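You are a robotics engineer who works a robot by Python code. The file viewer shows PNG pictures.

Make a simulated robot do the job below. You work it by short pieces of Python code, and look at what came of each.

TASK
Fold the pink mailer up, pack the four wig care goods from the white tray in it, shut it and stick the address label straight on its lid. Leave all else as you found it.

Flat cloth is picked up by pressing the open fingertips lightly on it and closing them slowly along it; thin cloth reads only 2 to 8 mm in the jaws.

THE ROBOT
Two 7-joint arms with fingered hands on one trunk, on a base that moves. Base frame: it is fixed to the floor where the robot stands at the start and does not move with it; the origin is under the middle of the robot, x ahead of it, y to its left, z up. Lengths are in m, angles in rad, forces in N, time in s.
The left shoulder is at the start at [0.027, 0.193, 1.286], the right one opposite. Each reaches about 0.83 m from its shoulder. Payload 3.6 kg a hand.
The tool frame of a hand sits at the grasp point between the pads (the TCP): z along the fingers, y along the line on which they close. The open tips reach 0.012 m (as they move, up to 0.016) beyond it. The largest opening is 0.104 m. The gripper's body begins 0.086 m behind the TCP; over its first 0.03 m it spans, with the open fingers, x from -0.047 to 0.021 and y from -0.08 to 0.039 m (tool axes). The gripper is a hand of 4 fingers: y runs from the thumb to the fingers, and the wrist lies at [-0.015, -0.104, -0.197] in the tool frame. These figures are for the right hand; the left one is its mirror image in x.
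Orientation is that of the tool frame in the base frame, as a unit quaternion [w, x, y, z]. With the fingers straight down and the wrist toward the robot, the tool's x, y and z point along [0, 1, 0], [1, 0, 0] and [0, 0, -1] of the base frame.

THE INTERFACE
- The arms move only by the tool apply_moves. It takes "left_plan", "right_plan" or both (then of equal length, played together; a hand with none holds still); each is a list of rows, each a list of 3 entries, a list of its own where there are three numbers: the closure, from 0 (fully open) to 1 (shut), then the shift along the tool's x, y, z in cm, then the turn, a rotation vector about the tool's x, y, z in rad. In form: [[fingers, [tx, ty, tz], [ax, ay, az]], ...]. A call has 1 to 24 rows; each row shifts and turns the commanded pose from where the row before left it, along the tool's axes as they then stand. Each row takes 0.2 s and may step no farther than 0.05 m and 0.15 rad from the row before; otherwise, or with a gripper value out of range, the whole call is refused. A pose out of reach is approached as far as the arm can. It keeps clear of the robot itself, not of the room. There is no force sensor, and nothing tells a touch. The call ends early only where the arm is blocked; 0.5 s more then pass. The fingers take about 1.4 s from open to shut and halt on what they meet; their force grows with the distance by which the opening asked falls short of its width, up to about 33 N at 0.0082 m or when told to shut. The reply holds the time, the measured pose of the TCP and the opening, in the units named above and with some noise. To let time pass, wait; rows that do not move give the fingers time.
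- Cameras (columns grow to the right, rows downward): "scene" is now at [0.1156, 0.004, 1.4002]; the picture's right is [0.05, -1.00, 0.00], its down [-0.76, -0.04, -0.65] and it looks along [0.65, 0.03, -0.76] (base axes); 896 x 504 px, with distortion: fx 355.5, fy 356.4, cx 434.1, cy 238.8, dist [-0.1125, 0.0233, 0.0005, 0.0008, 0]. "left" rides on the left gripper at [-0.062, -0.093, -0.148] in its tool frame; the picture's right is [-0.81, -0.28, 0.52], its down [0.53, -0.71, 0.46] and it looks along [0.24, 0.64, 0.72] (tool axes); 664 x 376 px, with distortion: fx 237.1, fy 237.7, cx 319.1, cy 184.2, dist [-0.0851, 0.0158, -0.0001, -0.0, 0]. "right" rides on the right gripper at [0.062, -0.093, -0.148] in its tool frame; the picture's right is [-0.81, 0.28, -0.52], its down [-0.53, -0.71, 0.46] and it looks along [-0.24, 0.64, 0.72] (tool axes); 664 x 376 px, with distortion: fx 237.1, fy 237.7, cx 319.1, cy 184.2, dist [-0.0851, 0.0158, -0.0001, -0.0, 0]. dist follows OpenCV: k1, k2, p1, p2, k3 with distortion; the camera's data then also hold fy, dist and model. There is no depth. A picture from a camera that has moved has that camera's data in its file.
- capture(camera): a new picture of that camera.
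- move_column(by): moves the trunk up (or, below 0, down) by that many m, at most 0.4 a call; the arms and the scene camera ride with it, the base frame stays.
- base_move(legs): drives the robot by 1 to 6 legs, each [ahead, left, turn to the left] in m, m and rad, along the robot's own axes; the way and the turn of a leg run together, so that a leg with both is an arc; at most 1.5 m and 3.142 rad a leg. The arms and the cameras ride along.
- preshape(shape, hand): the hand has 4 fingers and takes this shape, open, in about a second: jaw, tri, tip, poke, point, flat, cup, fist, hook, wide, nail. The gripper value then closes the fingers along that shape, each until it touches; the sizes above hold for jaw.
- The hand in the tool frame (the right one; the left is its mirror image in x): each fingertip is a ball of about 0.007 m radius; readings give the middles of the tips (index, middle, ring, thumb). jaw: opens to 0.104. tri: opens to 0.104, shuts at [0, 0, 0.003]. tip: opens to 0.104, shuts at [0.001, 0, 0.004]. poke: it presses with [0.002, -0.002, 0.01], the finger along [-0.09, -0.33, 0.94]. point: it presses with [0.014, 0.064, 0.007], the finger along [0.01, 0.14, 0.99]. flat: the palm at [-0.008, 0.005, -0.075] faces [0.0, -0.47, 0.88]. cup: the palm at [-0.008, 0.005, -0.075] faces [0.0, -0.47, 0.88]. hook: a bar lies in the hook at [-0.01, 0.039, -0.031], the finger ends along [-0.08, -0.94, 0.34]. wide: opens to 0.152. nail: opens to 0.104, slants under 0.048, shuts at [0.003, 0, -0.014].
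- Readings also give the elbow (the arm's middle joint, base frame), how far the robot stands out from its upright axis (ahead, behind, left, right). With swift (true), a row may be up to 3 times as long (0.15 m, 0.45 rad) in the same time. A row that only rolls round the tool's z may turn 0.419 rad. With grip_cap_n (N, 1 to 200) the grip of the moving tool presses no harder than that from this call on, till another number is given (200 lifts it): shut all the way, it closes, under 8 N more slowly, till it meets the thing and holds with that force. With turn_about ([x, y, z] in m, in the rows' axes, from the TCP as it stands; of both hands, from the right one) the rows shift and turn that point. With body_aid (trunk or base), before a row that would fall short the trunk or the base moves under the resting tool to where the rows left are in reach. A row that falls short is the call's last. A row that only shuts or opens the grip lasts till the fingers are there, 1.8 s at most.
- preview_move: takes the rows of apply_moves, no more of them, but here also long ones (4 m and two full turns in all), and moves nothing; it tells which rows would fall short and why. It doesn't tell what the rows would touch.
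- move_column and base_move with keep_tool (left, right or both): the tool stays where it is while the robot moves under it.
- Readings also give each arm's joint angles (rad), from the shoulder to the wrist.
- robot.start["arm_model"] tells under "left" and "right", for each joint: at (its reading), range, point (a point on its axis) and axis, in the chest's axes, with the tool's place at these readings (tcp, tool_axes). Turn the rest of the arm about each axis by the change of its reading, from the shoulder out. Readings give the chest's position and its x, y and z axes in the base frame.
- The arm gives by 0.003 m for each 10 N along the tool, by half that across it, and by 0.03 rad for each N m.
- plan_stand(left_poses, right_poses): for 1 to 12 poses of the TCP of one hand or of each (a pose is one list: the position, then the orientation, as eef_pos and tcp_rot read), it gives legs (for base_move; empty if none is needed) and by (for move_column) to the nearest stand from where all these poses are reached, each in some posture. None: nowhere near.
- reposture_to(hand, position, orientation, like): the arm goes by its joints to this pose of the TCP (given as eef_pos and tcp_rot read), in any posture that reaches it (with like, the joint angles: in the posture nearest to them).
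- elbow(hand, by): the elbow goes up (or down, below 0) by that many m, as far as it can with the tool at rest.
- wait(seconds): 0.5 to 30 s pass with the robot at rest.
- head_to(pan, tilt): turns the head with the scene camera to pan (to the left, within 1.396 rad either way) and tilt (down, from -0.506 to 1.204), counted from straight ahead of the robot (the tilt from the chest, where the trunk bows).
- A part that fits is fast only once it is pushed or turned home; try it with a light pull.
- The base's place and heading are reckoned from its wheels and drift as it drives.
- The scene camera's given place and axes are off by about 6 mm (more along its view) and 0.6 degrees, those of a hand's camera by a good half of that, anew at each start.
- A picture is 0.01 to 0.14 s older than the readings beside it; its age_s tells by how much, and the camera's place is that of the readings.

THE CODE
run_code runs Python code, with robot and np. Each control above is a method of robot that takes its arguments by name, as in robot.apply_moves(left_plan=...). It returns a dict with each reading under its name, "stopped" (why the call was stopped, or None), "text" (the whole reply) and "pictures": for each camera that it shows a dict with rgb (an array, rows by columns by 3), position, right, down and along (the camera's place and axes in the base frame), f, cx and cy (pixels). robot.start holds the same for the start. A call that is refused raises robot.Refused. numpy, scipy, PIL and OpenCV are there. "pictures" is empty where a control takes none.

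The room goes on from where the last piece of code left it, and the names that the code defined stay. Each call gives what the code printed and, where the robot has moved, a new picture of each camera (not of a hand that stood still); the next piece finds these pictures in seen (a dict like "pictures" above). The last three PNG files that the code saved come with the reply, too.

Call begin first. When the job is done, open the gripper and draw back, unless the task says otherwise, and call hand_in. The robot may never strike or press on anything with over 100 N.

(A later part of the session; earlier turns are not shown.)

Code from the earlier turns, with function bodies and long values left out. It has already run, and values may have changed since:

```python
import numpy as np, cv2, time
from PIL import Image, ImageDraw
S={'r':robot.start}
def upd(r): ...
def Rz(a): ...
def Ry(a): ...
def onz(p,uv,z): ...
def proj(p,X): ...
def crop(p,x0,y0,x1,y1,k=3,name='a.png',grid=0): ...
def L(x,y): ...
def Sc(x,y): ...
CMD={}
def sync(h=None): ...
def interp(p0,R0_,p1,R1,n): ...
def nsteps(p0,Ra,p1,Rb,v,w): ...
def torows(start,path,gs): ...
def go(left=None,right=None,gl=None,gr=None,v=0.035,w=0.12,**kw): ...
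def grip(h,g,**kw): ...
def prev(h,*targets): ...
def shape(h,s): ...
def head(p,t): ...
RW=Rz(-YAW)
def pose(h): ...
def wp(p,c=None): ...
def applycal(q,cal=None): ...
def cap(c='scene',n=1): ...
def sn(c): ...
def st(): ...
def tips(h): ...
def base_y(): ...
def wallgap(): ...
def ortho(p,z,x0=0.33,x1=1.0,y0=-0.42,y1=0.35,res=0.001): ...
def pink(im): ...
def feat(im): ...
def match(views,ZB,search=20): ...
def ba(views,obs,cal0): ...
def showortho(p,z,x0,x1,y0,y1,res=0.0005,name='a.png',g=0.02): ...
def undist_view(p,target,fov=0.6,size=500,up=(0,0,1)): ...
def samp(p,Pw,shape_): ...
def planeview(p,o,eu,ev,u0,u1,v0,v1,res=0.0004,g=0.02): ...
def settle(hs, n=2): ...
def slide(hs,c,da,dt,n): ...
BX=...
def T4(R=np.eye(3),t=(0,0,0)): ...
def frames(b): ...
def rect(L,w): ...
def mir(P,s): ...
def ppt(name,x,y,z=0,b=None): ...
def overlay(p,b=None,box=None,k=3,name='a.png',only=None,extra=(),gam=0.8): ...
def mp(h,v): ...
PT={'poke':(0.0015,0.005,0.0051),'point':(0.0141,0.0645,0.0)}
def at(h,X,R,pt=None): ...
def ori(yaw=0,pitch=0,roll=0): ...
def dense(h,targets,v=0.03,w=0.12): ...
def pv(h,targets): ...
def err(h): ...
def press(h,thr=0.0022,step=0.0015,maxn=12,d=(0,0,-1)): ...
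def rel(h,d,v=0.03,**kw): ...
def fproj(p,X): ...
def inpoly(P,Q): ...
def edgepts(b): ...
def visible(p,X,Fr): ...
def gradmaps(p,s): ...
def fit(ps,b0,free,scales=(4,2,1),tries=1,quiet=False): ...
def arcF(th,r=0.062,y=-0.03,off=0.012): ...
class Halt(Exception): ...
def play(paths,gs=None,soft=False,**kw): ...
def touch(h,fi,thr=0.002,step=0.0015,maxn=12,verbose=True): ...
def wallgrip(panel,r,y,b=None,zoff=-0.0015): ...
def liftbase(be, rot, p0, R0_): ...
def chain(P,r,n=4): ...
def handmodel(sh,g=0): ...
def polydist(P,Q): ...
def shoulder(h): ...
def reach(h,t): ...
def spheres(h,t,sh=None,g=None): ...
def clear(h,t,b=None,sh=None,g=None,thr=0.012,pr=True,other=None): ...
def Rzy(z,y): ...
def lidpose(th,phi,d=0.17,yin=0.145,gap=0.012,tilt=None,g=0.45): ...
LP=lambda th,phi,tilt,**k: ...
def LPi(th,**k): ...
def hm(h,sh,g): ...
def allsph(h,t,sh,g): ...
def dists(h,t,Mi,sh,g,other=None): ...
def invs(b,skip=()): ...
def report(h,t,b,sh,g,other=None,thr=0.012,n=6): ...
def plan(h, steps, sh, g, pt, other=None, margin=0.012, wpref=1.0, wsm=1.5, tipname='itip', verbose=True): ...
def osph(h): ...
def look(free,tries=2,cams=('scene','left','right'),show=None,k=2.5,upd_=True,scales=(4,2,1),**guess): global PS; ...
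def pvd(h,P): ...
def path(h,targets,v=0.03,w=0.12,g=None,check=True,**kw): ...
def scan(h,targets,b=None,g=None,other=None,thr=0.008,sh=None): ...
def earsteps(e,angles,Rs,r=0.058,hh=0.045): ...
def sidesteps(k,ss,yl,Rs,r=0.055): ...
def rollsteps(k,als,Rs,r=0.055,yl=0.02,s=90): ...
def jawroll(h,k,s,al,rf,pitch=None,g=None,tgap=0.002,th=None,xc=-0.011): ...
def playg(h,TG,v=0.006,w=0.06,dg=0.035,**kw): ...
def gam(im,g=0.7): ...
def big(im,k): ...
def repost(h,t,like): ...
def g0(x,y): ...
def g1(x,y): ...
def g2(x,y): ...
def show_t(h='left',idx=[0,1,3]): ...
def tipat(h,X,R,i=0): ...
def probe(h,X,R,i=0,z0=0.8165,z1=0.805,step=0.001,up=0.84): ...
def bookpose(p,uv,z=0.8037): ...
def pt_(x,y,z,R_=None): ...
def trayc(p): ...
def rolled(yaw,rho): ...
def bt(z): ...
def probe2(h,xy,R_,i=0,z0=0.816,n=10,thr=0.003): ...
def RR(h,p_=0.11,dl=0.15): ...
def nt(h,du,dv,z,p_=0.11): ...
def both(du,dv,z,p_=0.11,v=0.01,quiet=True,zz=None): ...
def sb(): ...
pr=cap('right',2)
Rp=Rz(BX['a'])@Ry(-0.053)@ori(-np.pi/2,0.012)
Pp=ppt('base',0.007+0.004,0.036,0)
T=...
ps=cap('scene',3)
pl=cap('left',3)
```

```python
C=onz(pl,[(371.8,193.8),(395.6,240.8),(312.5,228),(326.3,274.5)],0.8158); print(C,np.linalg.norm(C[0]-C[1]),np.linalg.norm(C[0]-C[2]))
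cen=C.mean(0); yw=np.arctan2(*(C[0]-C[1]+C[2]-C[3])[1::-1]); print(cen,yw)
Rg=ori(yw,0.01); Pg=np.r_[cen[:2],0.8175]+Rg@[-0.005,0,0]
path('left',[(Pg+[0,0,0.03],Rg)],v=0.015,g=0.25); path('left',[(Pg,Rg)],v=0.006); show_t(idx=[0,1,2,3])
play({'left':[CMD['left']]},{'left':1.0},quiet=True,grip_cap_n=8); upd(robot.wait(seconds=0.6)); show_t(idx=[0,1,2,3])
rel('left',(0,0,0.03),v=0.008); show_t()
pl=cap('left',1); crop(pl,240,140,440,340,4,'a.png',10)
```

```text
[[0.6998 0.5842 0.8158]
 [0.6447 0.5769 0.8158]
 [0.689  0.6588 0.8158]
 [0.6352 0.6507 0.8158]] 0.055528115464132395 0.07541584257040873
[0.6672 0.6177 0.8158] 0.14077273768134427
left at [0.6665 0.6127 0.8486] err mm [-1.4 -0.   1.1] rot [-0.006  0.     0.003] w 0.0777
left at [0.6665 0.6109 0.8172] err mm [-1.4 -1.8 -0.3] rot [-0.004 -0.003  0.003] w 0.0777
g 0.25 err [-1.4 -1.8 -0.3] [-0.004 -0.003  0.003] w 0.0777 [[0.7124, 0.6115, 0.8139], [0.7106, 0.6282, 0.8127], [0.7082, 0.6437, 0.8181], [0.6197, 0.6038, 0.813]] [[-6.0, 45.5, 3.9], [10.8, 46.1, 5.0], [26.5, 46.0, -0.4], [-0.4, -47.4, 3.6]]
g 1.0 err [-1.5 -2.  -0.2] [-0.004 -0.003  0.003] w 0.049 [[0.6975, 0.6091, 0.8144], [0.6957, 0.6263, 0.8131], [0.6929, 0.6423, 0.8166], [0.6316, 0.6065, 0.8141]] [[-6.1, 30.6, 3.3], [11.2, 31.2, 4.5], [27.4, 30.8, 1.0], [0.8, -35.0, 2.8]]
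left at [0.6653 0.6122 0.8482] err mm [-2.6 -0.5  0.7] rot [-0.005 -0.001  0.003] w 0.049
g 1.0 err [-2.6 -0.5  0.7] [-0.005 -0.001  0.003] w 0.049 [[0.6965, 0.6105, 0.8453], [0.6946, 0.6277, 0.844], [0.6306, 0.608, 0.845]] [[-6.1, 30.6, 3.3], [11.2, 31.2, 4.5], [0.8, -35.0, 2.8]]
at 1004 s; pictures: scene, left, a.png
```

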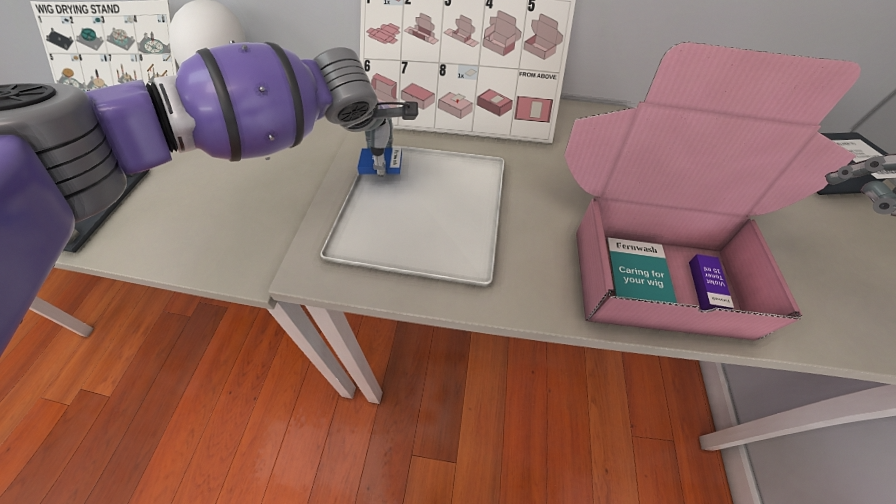

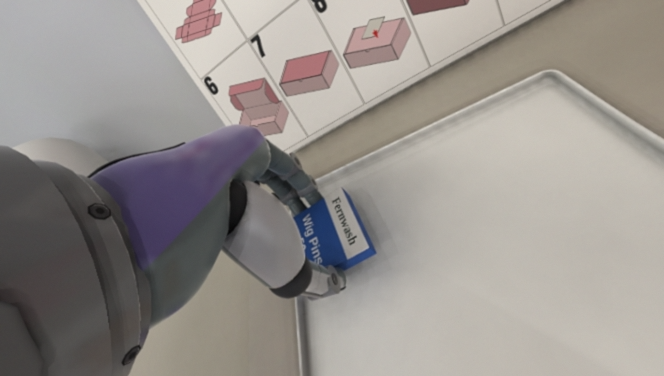

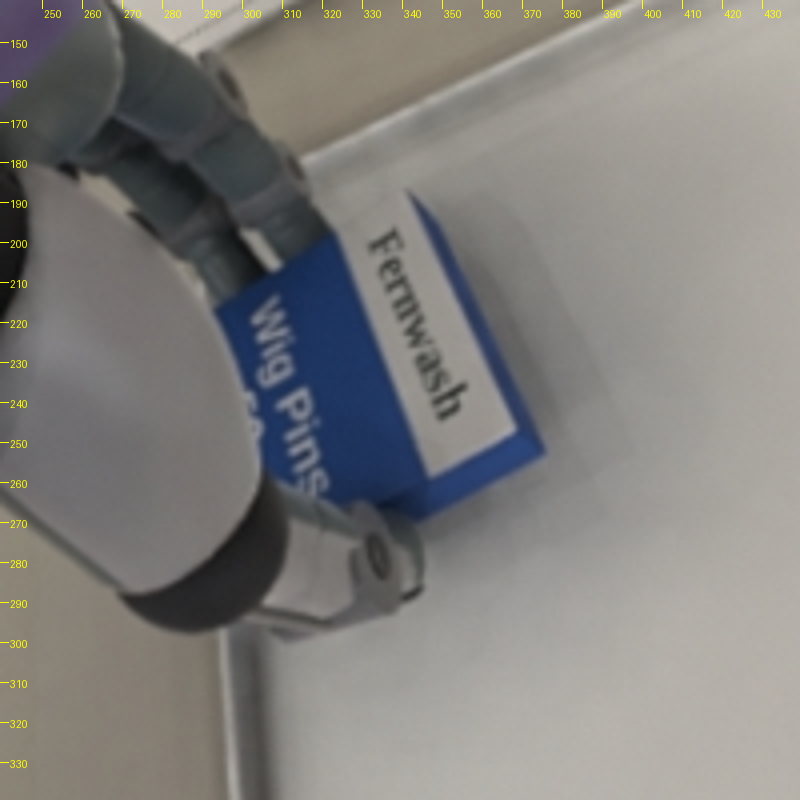

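```python
Rp=Rz(BX['a'])@Ry(-0.02)@ori(-np.pi/2,0.01)
Pp=np.array([0.502,0.173,0.8325])
T=[(np.r_[0.60,0.58,0.93],ori(-0.4,0)),(np.r_[0.49,0.42,0.935],Rp),(np.r_[0.492,Pp[1],0.935],Rp),(Pp+[0,0,0.014],Rp)]
scan('left',T+[(Pp,Rp)],g=0.3,thr=0.015)
path('left',T,v=0.022); path('left',[(Pp,Rp)],v=0.003); show_t()
grip('left',0.33); upd(robot.wait(seconds=0.5)); show_t()
path('left',[(Pp+[-0.001,0,0.03],Rp)],v=0.008); path('left',[(Pp+[-0.012,0,0.11],Rp),(np.r_[0.47,0.45,0.95],Rp),(np.r_[0.45,0.62,0.96],ori(-0.5,0.1))],v=0.03,grip_cap_n=200)
ps=cap('scene',3); crop(ps,540,130,840,350,3,'b.png',20); st()
```

```text
scan left n 45 reach 0.43..0.57 {}
left at [0.5015 0.1732 0.8473] err mm [-0.5  0.2  0.8] rot [-0.001 -0.003 -0.004] w 0.0495
left at [0.5017 0.1723 0.8341] err mm [-0.3 -0.7  1.6] rot [-0.001 -0.003 -0.004] w 0.0493
g 1.0 err [-0.3 -0.7  1.6] [-0.001 -0.003 -0.004] w 0.0493 [[0.496, 0.1415, 0.8304], [0.513, 0.141, 0.8302], [0.5011, 0.2071, 0.831]] [[-5.8, 30.7, 3.9], [11.2, 31.2, 4.5], [-0.7, -34.9, 2.7]]
left at [0.5019 0.1723 0.8346] err mm [-0.1 -0.7  2.1] rot [-0.001 -0.003 -0.004] w 0.0694
g 0.33 err [-0.1 -0.7  2. ] [-0.001 -0.003 -0.004] w 0.0695 [[0.4956, 0.1311, 0.8316], [0.5128, 0.1312, 0.8315], [0.5012, 0.2161, 0.8307]] [[-6.3, 41.2, 3.2], [10.9, 41.1, 3.7], [-0.7, -43.8, 3.3]]
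left at [0.5002 0.1717 0.8634] err mm [-0.8 -1.3  0.9] rot [-0.002 -0.005 -0.004] w 0.0695
left at [0.4492 0.6174 0.9604] err mm [-0.8 -2.6  0.4] rot [-0.005 -0.004  0.004] w 0.0695
left [0.4492 0.6174 0.9604] y [ 0.87 -0.47  0.11] z [ 0.09 -0.05 -0.99] w 0.0695 jaw q [1.977, 1.377, -1.529, 2.349, 1.115, -0.897, 0.625] elb [0.16  0.912 1.155]
right [ 0.47   -0.0016  0.9995] y [0.96 0.19 0.2 ] z [ 0.19  0.04 -0.98] w 0.0002 point q [1.445, 1.782, -1.005, 1.991, 1.611, -0.628, 0.072] elb [ 0.049 -0.084  1.2  ]
t 1020.5 stopped None out [0.537, 0.26, 0.558, 0.568]
at 1020 s; pictures: scene, left, b.png
```

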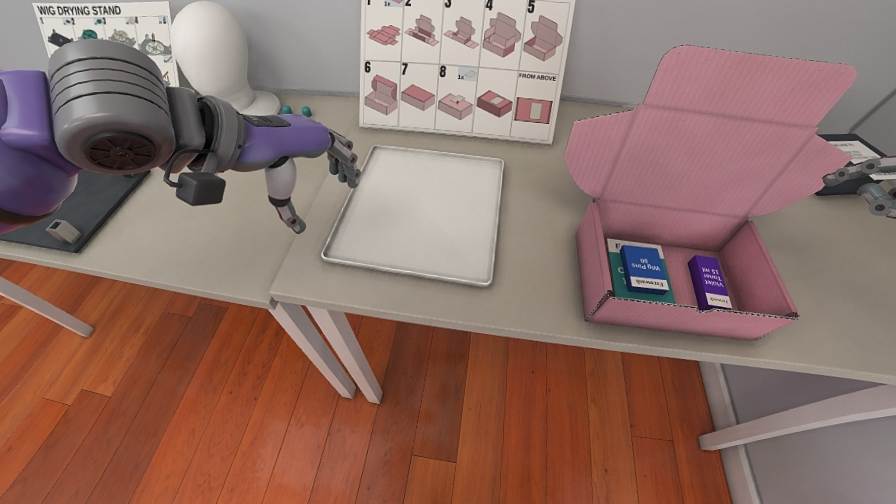

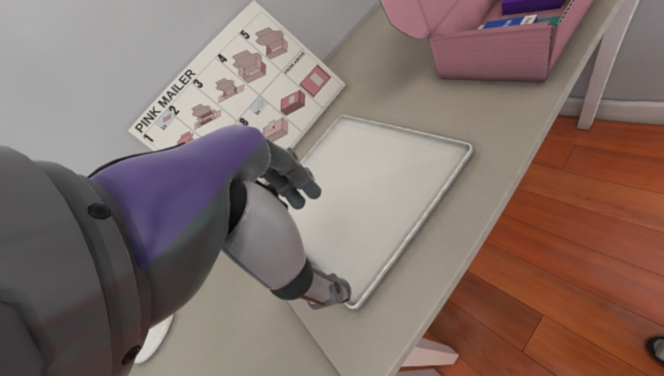

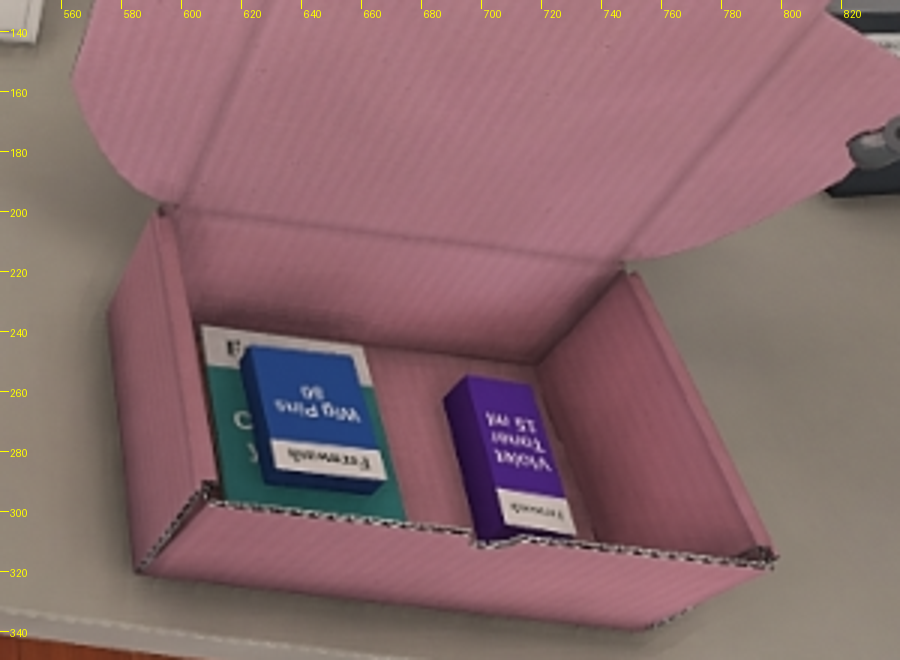

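```python
head(0.12,0.45); ps=cap('scene',6)
print(proj(ps,[(0.82,0.28,0.80),(0.82,0.71,0.80)]))
# close view with the left hand camera
Rv=ori(-0.35,0.75)
t=(np.array([0.66,0.50,0.93]),ori(-0.25,0.35)); 
path('left',[t],v=0.035); pl=cap('left',6)
Image.fromarray(pl['rgb']).resize((1328,752),Image.BICUBIC).save('a.png')
crop(ps,330,100,570,330,5,'b.png')
```

```text
[[544.3618 326.165 ]
 [352.4063 311.0161]]
left at [0.6584 0.501  0.933 ] err mm [-1.6  1.   3. ] rot [-0.002 -0.002 -0.001] w 0.0696
at 1024 s; pictures: scene, left, a.png, b.png
```

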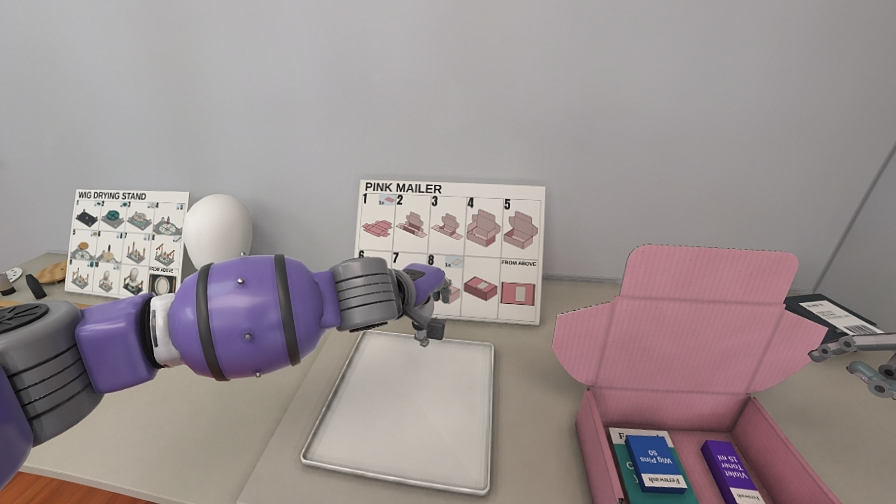

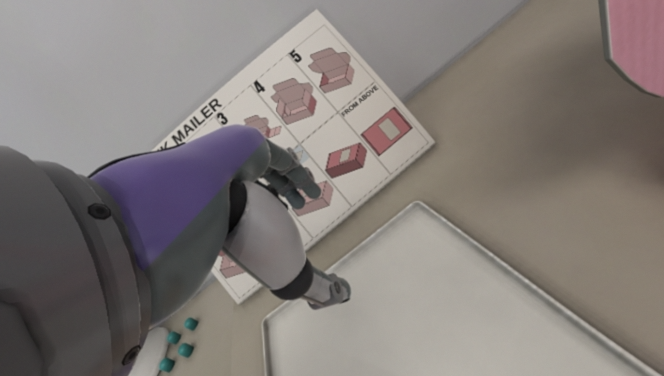

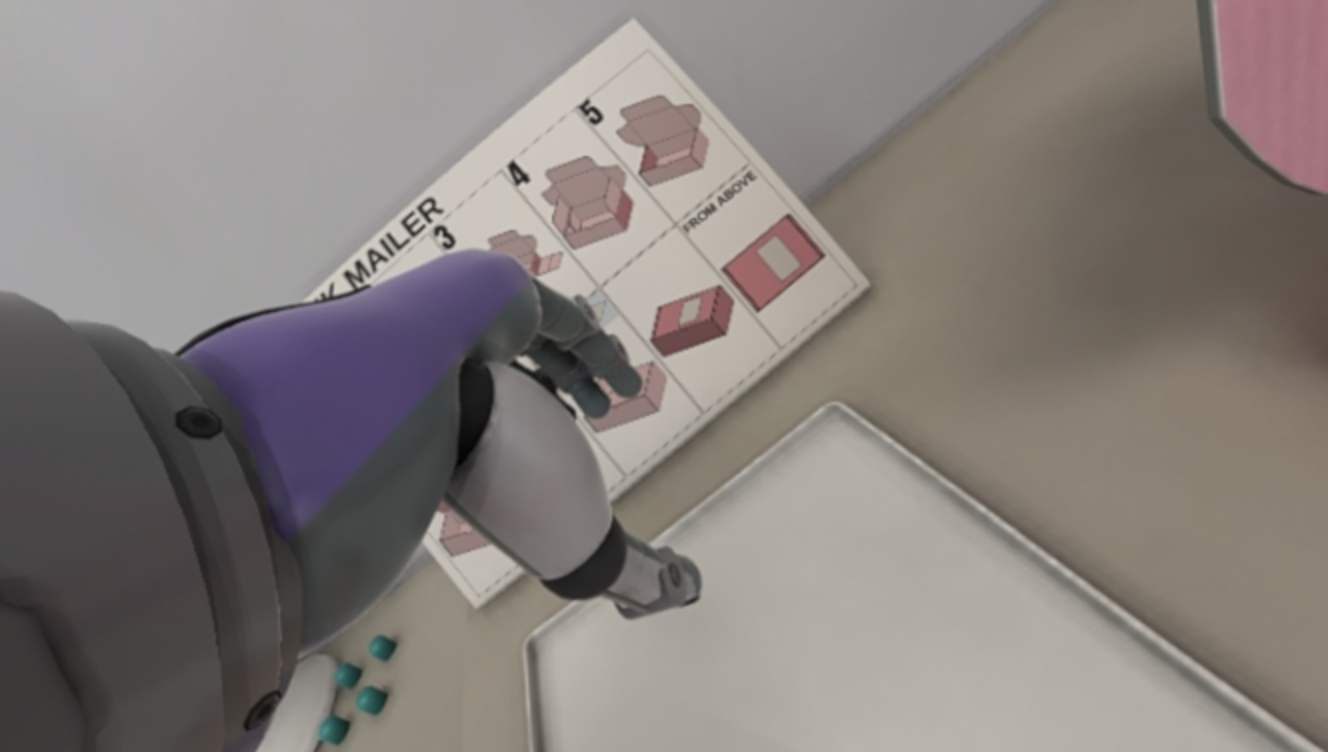

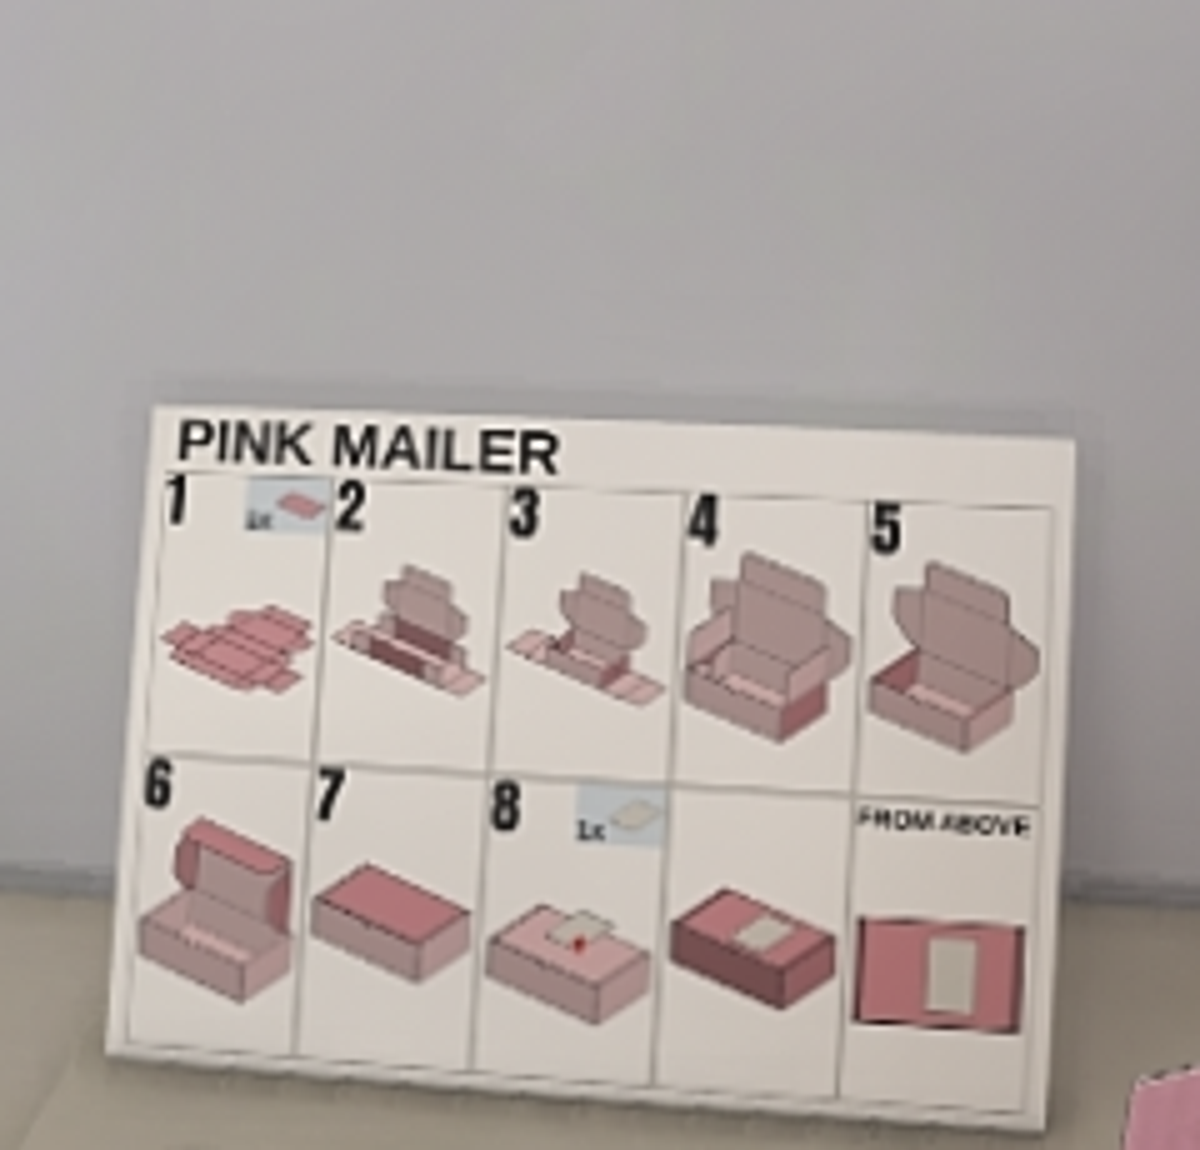

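```python
path('left',[(np.array([0.46,0.70,0.98]),ori(-0.5,0.1))])
path('right',[(np.array([0.45,0.13,1.0]),ori(0.3,0.1))])
print(S['r']['stands out'], RW@S['r']['right_elbow'])
r=upd(robot.base_move(legs=[[0.015,-0.275,0.0]])); print(r['stopped'], r['robot x, y, heading'], RW@np.r_[r['robot x, y, heading'][:2],0])
sync(); head(0.0,0.7); st(); print(shoulder('left'),shoulder('right'))
b=look(['x','y','a','B','F','lid','tuck','dL','dR'],show=0,k=2.5)
```

```text
left at [0.4577 0.6986 0.9796] err mm [-2.3 -1.4 -0.4] rot [-0.005  0.001 -0.   ] w 0.0696
right at [0.4494 0.1297 0.9994] err mm [-0.6 -0.3 -0.6] rot [ 0.     0.003 -0.006] w 0.0002
[0.529, 0.261, 0.569, 0.571] [ 0.1013 -0.086   1.1634]
None [-0.026, 0.1451, 0.281] [0.0147 0.1467 0.    ]
left [0.4723 0.4265 0.9808] y [ 0.87 -0.48  0.1 ] z [ 0.09 -0.05 -0.99] w 0.0696 jaw q [2.032, 1.546, -1.492, 2.192, 1.461, -0.859, 0.194] elb [0.121 0.65  1.162]
right [ 0.4611 -0.1428  0.9993] y [0.95 0.29 0.1 ] z [ 0.09  0.03 -1.  ] w 0.0002 point q [1.438, 1.587, -0.831, 2.292, 1.304, -0.969, 0.515] elb [ 0.113 -0.358  1.164]
t 1032.2 stopped None out [0.529, 0.261, 0.569, 0.571]
[0.0875 0.3376 1.1569] [ 0.0879 -0.0476  1.1569]
fit {'x': 0.497, 'y': 0.1397, 'a': 0.003, 'B': 83.1, 'F': 84.7, 'lid': 2.4, 'tuck': 6.0, 'dL': 6.7, 'dR': 5.6} score 103.98
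a.png box (281, 101, 610, 429) k 2.5
at 1032 s; pictures: scene, right, left, a.png
```

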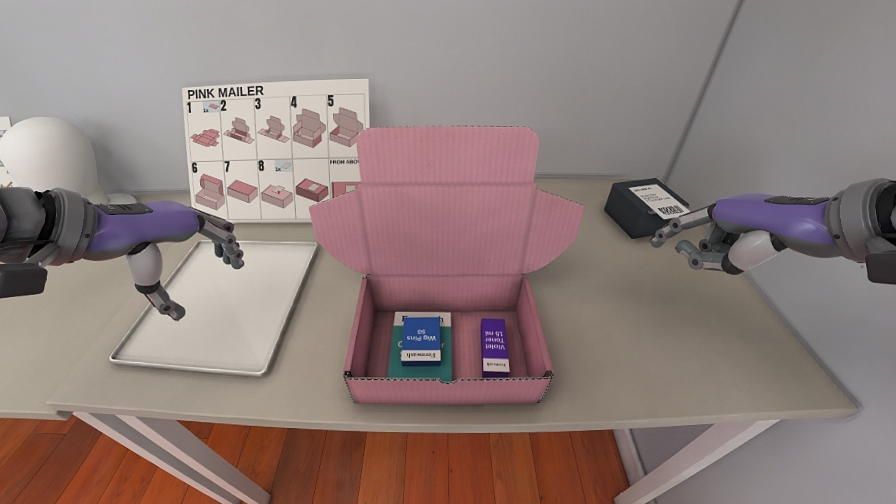

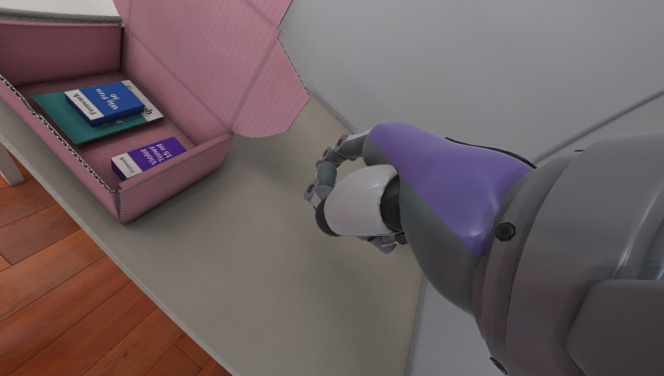

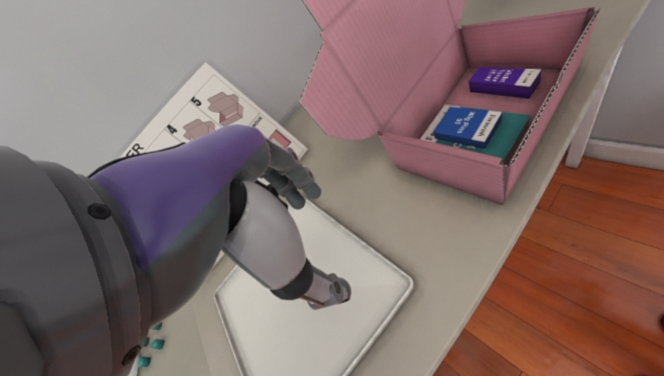

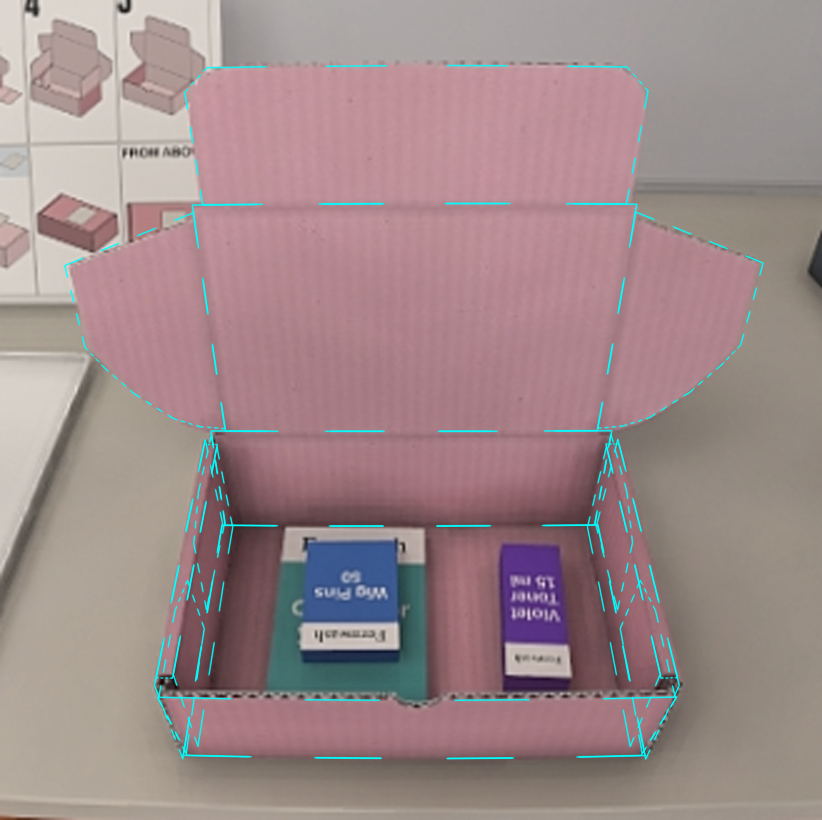

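```python
shape('right','tri')
PT['pinch']=(0,0,0.0035)
def tuckpose(b,pitch,xx=0.063,yy=-0.0,up=0.0,yaw=0.0):
    R_=ori(b['a']+yaw,pitch); X=ppt('tuck',xx,yy,-0.0015,b); t=at('right',X,R_,'pinch'); return (t[0]-R_[:,2]*up,R_)
T=[(np.array([0.50,-0.06,1.12]),ori(0.1,0.2)),(np.array([0.54,0.10,1.16]),ori(0,0.25)),tuckpose(BX,0.25,up=0.035)]
scan('right',T+[tuckpose(BX,0.25)],g=0.55,other=osph('left'))
steps=[tuckpose(dict(BX,tuck=t),p) for t,p in [(6,.25),(20,.42),(40,.7),(60,.88),(80,1.0),(103,1.08)]]
print(prev('right',*T,*steps)[:300]); print([round(reach('right',t),2) for t in steps])
path('right',T,g=0.55); settle(['right'],2); st()
b=look(['x','y','a','B','lid','tuck'],show=2,k=2)
```

```text
scan right n 31 reach 0.29..0.42 {}
every row is in reach
right fingertips at the last pose, as now bent (base frame): [[0.503, 0.296, 1.08], [0.508, 0.279, 1.08], [0.433, 0.241, 1.049], [0.449, 0.272, 0.976]]
[0.41, 0.37, 0.32, 0.3, 0.29, 0.31]
right at [0.5889 0.14   1.1348] err mm [ 0.8  0.  -1. ] rot [-0.002 -0.003 -0.006] w 0.046
left [0.4723 0.4265 0.9808] y [ 0.87 -0.48  0.1 ] z [ 0.09 -0.05 -0.99] w 0.0696 jaw q [2.03, 1.546, -1.492, 2.192, 1.459, -0.859, 0.194] elb [0.125 0.647 1.159]
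right [0.5893 0.1399 1.1346] y [ 0.97 -0.    0.25] z [ 0.25 -0.   -0.97] w 0.046 tri q [2.176, 0.387, -1.225, 1.81, 0.855, -1.712, 1.237] elb [ 0.386 -0.141  1.198]
t 1040.2 stopped None out [0.63, 0.261, 0.569, 0.35]
fit {'x': 0.4967, 'y': 0.1403, 'a': 0.0028, 'B': 83.4, 'lid': 1.8, 'tuck': 3.3} score 88.55
a.png box (0, 147, 409, 376) k 2
at 1040 s; pictures: scene, right, a.png
```

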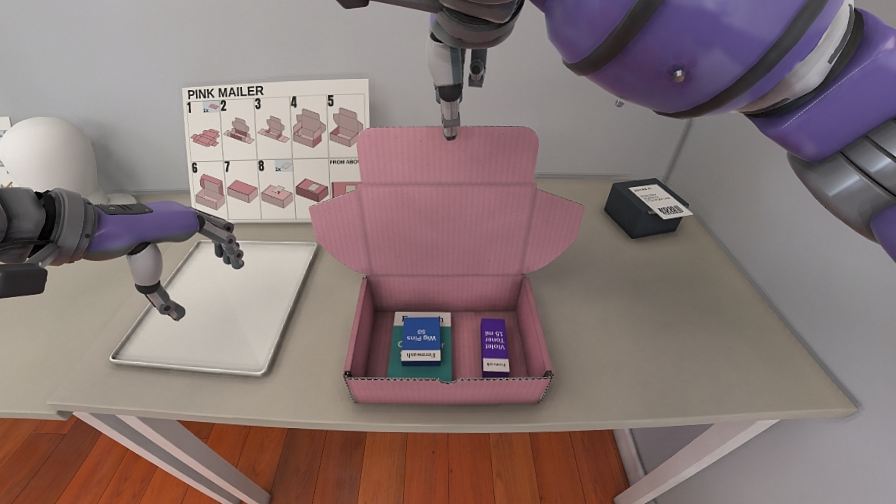

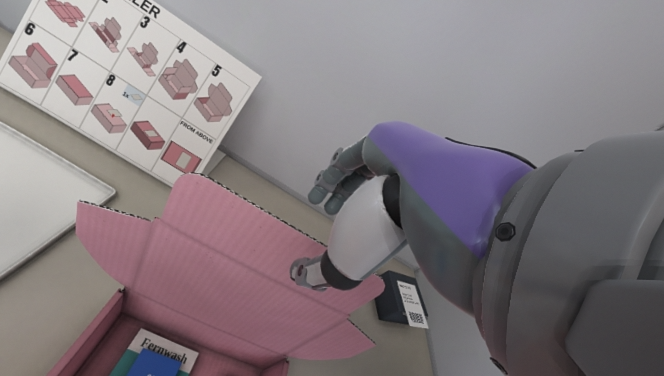

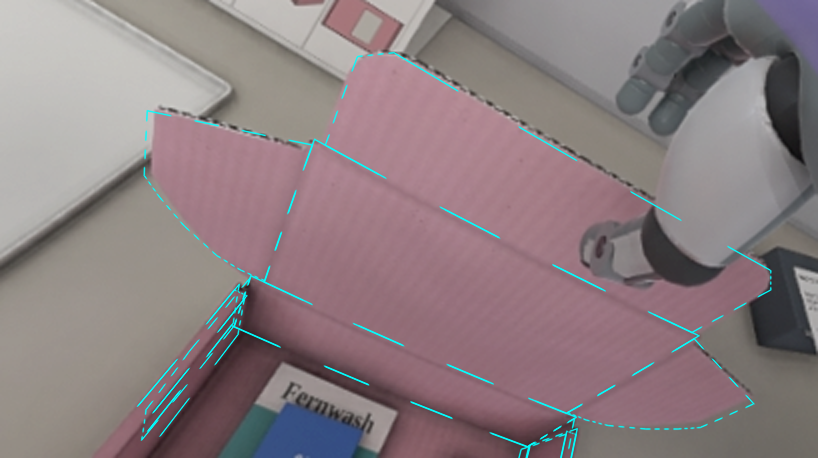

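```python
path('right',[tuckpose(BX,0.22)],v=0.012); 
play({'right':[CMD['right']]},{'right':1.0},quiet=True,grip_cap_n=5); upd(robot.wait(seconds=0.7)); show_t('right')
b0=look(['x','y','a','B','lid','tuck'],upd_=False)
Bk=dict(BX)
path('right',[tuckpose(dict(Bk,tuck=t),p) for t,p in [(12,.36),(20,.47),(30,.6),(42,.75)]],v=0.005,w=0.05); show_t('right')
b=look(['x','y','a','B','lid','tuck'],show=1,k=2,tuck=40)
```

```text
right at [0.6016 0.1411 1.103 ] err mm [1.2 0.5 1.2] rot [-0.001 -0.003  0.01 ] w 0.046
g 1.0 err [1.2 0.5 1.2] [0.001 0.001 0.01 ] w 0.0 [[0.6071, 0.15, 1.1008], [0.6078, 0.1331, 1.1006], [0.595, 0.1411, 1.0986]] [[8.9, 5.0, 3.4], [-8.0, 5.4, 3.7], [0.1, -7.4, 2.9]]
fit {'x': 0.4974, 'y': 0.1404, 'a': 0.0079, 'B': 84.4, 'lid': 1.5, 'tuck': 2.6} score 87.71
right at [0.558  0.1392 1.0966] err mm [-0.6 -1.3  7.5] rot [ 0.009 -0.005  0.009] w 0.0
g 1.0 err [-0.6 -1.3  7.5] [ 0.009 -0.005  0.009] w 0.0 [[0.5675, 0.1492, 1.0993], [0.5672, 0.1316, 1.098], [0.5558, 0.1398, 1.0914]] [[9.9, 8.8, 4.7], [-7.7, 7.6, 5.1], [0.6, -5.2, 2.2]]
fit {'x': 0.4978, 'y': 0.1407, 'a': 0.0023, 'B': 84.7, 'lid': 10.1, 'tuck': 10.1} score 66.22
a.png box (285, 0, 626, 228) k 2
at 1047 s; pictures: scene, right, a.png
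```

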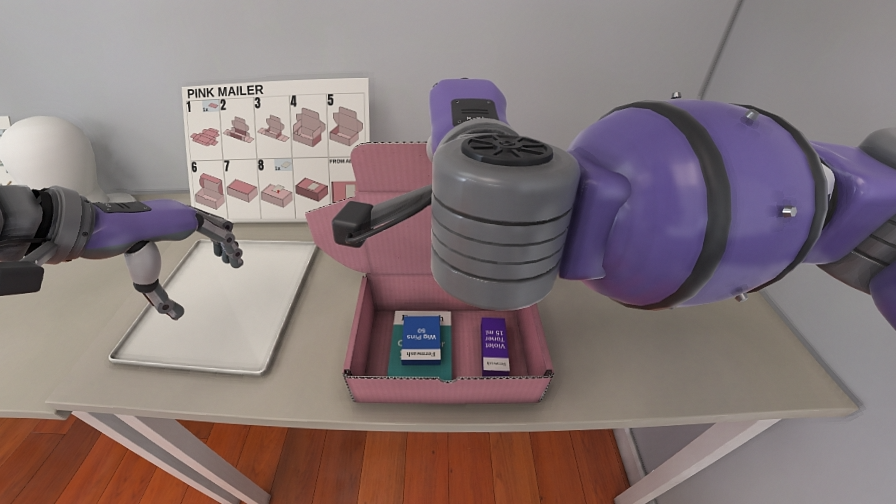

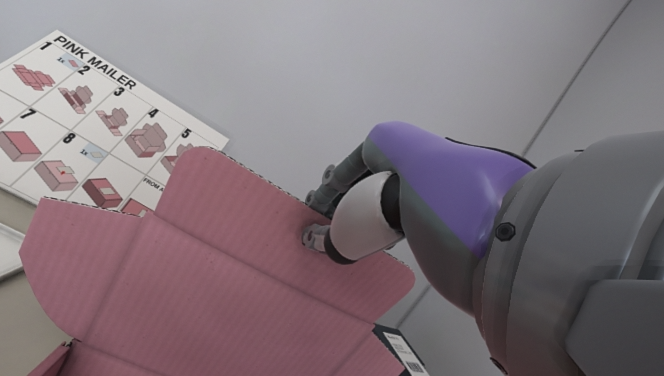

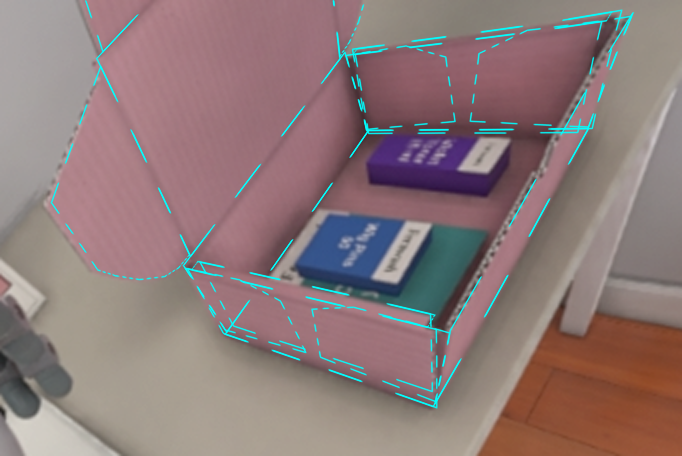

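```python
overlay(PS[2],BX,box=(0,100,460,376),k=3,name='a.png')
overlay(PS[0],BX,box=(280,100,600,420),k=3,name='b.png')
P=tips('right'); Mi=np.linalg.inv(frames(BX)['tuck']); print((P@Mi[:3,:3].T+Mi[:3,3]).round(4))
st()
```

```text
a.png box (0, 100, 460, 376) k 3
b.png box (280, 100, 600, 420) k 3
[[ 0.0625  0.0083 -0.0127]
 [ 0.0614 -0.0093 -0.012 ]
 [ 0.1164 -0.0274  0.0322]
 [ 0.058  -0.001   0.0007]]
left [0.4712 0.4253 0.9803] y [ 0.87 -0.48  0.1 ] z [ 0.09 -0.05 -0.99] w 0.0696 jaw q [2.035, 1.546, -1.485, 2.194, 1.466, -0.866, 0.194] elb [0.125 0.647 1.155]
right [0.558  0.1392 1.0966] y [0.73 0.   0.69] z [ 0.69  0.01 -0.73] w 0.0 tri q [2.061, 0.48, -1.501, 2.257, 0.188, -1.772, 1.553] elb [ 0.378 -0.166  1.15 ]
t 1046.9 stopped None out [0.567, 0.262, 0.569, 0.37]
at 1047 s; pictures: a.png, b.png
```

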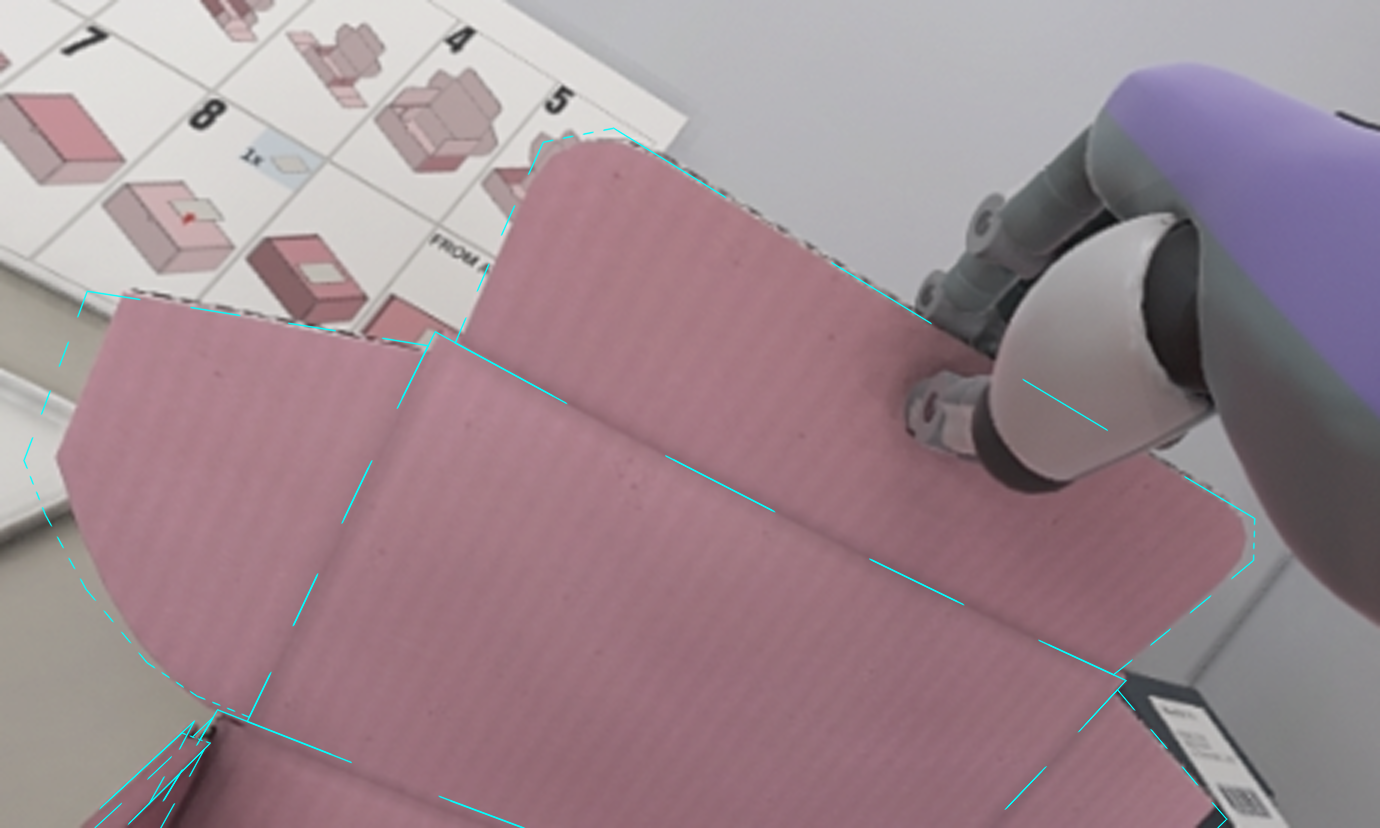

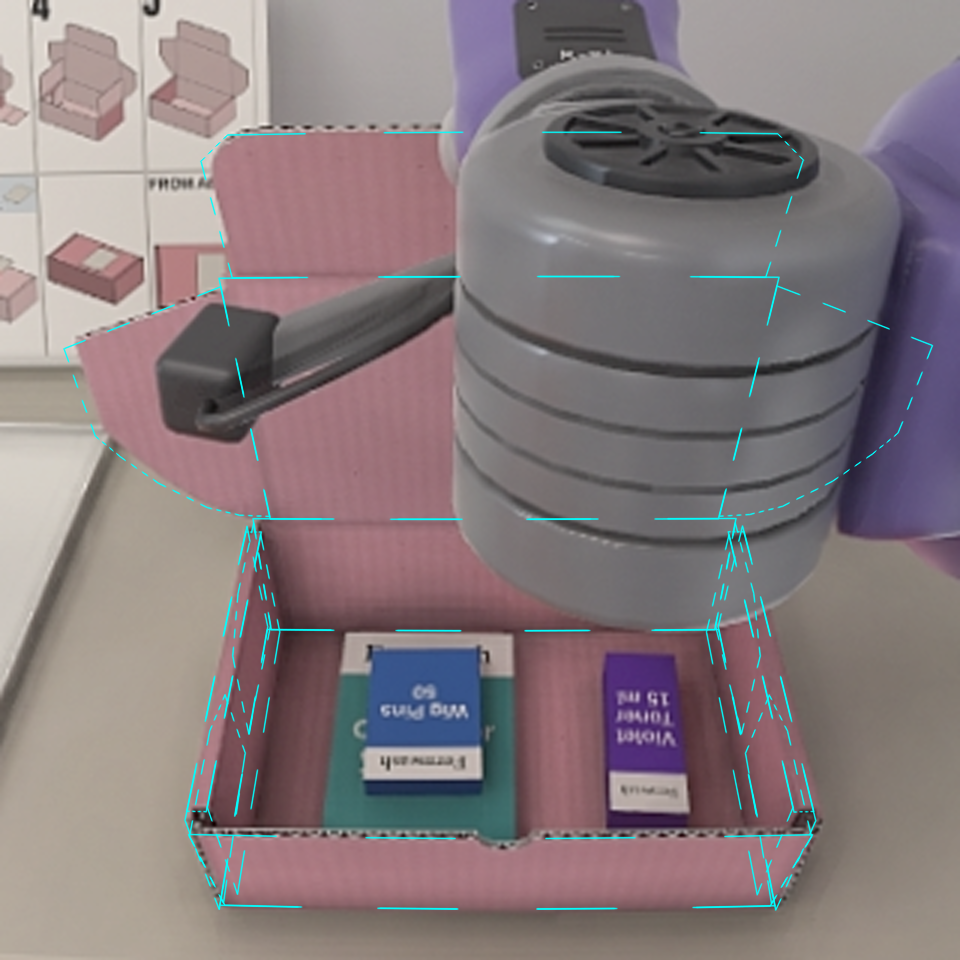

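```python
path('right',[tuckpose(dict(Bk,tuck=t),p) for t,p in [(30,.6),(20,.47),(12,.36),(4,.28)]],v=0.005,w=0.05); show_t('right')
b=look(['x','y','a','B','lid','tuck','dL','dR'],lid=2,tuck=3,dL=2,dR=2)
shape('left','point')
X=ppt('lid',0.128,0.085,0.0075)
out=plan('left',[(BX,X,ori(-0.55,0.75),['lid'])],'point',0,'point',other=osph('right'))
tl=out[0]; n_=frames(BX)['lid'][:3,2]
TL=[(tl[0]+n_*0.06+[0,0.08,0],tl[1]),(tl[0]+n_*0.02,tl[1])]
scan('left',TL+[tl],other=osph('right'))
print(report('left',tl,dict(BX,tuck=60),'point',0,allsph('right',tuckpose(dict(Bk,tuck=60),0.9),'tri',1),thr=0.03))
print(prev('left',*TL,tl)[:200])
```

```text
right at [0.5999 0.1397 1.1031] err mm [ 0.5 -0.9  1.3] rot [0.005 0.001 0.01 ] w 0.0
g 1.0 err [ 0.5 -0.9  1.3] [0.005 0.001 0.01 ] w 0.0 [[0.6063, 0.1486, 1.1006], [0.6063, 0.1316, 1.0998], [0.5927, 0.1398, 1.0982]] [[8.8, 5.6, 4.2], [-8.2, 5.2, 4.9], [0.2, -8.2, 2.7]]
fit {'x': 0.5009, 'y': 0.1402, 'a': 0.0038, 'B': 84.4, 'lid': 2.6, 'tuck': 0.2, 'dL': 1.6, 'dR': 1.7} score 87.04
[0.556 0.261 0.967] z [ 0.59 -0.36 -0.73] y [ 0.62 -0.38  0.69] reach 0.32 itip-lid:-2 i-lid:8 itip-tuck:12
scan left n 15 reach 0.29..0.32 {'lid': (-2, 'itip', 14)}
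reach 0.32 itip-lid:-2 i-lid:8 i-tuck:10 itip-tuck:12 i-dL:19 itip-dL:20
every row is in reach
left fingertips at the last pose, as now bent (base frame): [[0.504, 0.376, 1.012], [0.426, 0.423, 1.0], [0.425, 0.439, 1.003], [0.464, 0.384, 1.011]]
at 1051 s; pictures: scene, right, left
```

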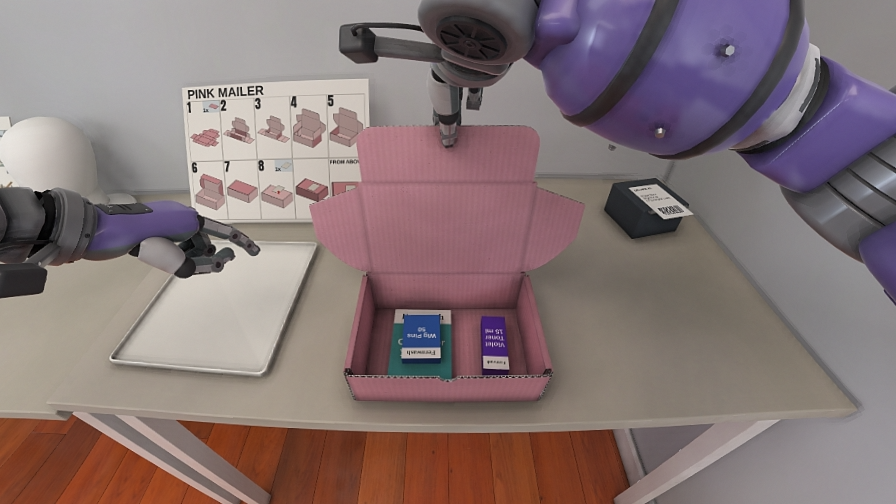

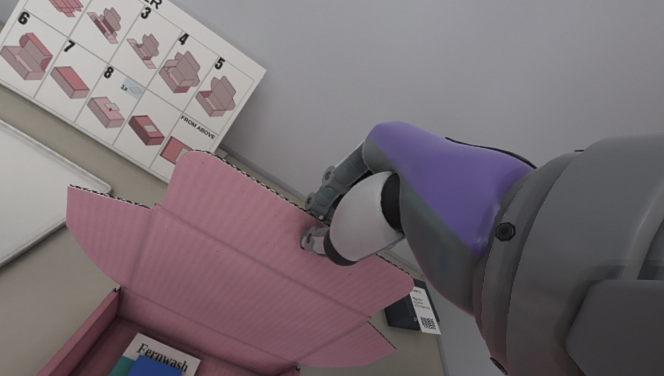

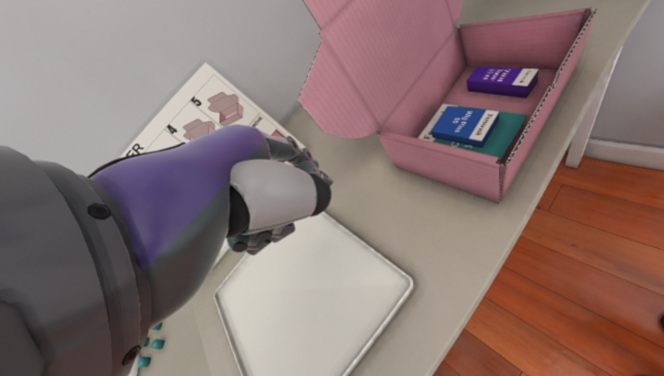

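```python
upd(robot.wait(seconds=0.6)); print(S['r']['left_fingertips'])
Bk=dict(BX)
X=ppt('lid',0.122,0.04,0.008)
R45=tuckpose(dict(Bk,tuck=48),0.72)
oth=np.vstack([osph('right'),allsph('right',R45,'tri',1)])
out=plan('left',[(dict(BX,tuck=48),X,ori(-0.8,0.7),['lid'])],'point',0,'point',other=oth)
tl=out[0]; n_=frames(BX)['lid'][:3,2]
TL=[(tl[0]+n_*0.06+[0,0.10,0],tl[1]),(tl[0]+n_*0.03,tl[1]),(tl[0]+n_*0.01,tl[1])]
scan('left',TL+[tl],other=osph('right'),thr=0.02)
print(report('left',tl,dict(BX,tuck=48),'point',0,oth,thr=0.04))
path('left',TL); path('left',[tl],v=0.003); show_t('left',[0])
b=look(['x','y','a','B','lid','tuck'],show=0,k=2.5)
```

```text
[[-0.014, 0.0625, -0.0009], [0.0101, -0.0063, -0.0582], [0.0247, -0.009, -0.0619], [-0.0175, 0.0313, -0.0273]]
[0.56  0.223 0.964] z [ 0.49 -0.42 -0.77] y [ 0.57 -0.51  0.64] reach 0.35 itip-lid:-1 i-lid:7 r-lid:11 r-dL:12
scan left n 18 reach 0.31..0.35 {'lid': (-1, 'itip', 17), 'tuck': (16, 'i', 17), 'dL': (12, 'r', 17)}
reach 0.35 itip-lid:-1 i-lid:7 r-lid:11 r-dL:12 m-lid:14 i-tuck:16
left at [0.5481 0.2215 0.9647] err mm [-1.6 -1.1  0.1] rot [-0.     0.001 -0.002] w 0.0959
left at [0.559  0.2216 0.9632] err mm [-0.6 -1.  -0.9] rot [ 0.    -0.001 -0.002] w 0.0959
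g 0.0 err [-0.6 -1.  -0.9] [ 0.    -0.001 -0.002] w 0.0959 [[0.5851, 0.1797, 1.004]] [[-14.0, 62.5, -0.9]]
fit {'x': 0.5061, 'y': 0.1395, 'a': 0.0068, 'B': 87.6, 'lid': -1.7, 'tuck': 4.0} score 67.25
a.png box (282, 100, 608, 423) k 2.5
at 1056 s; pictures: scene, left, a.png
```

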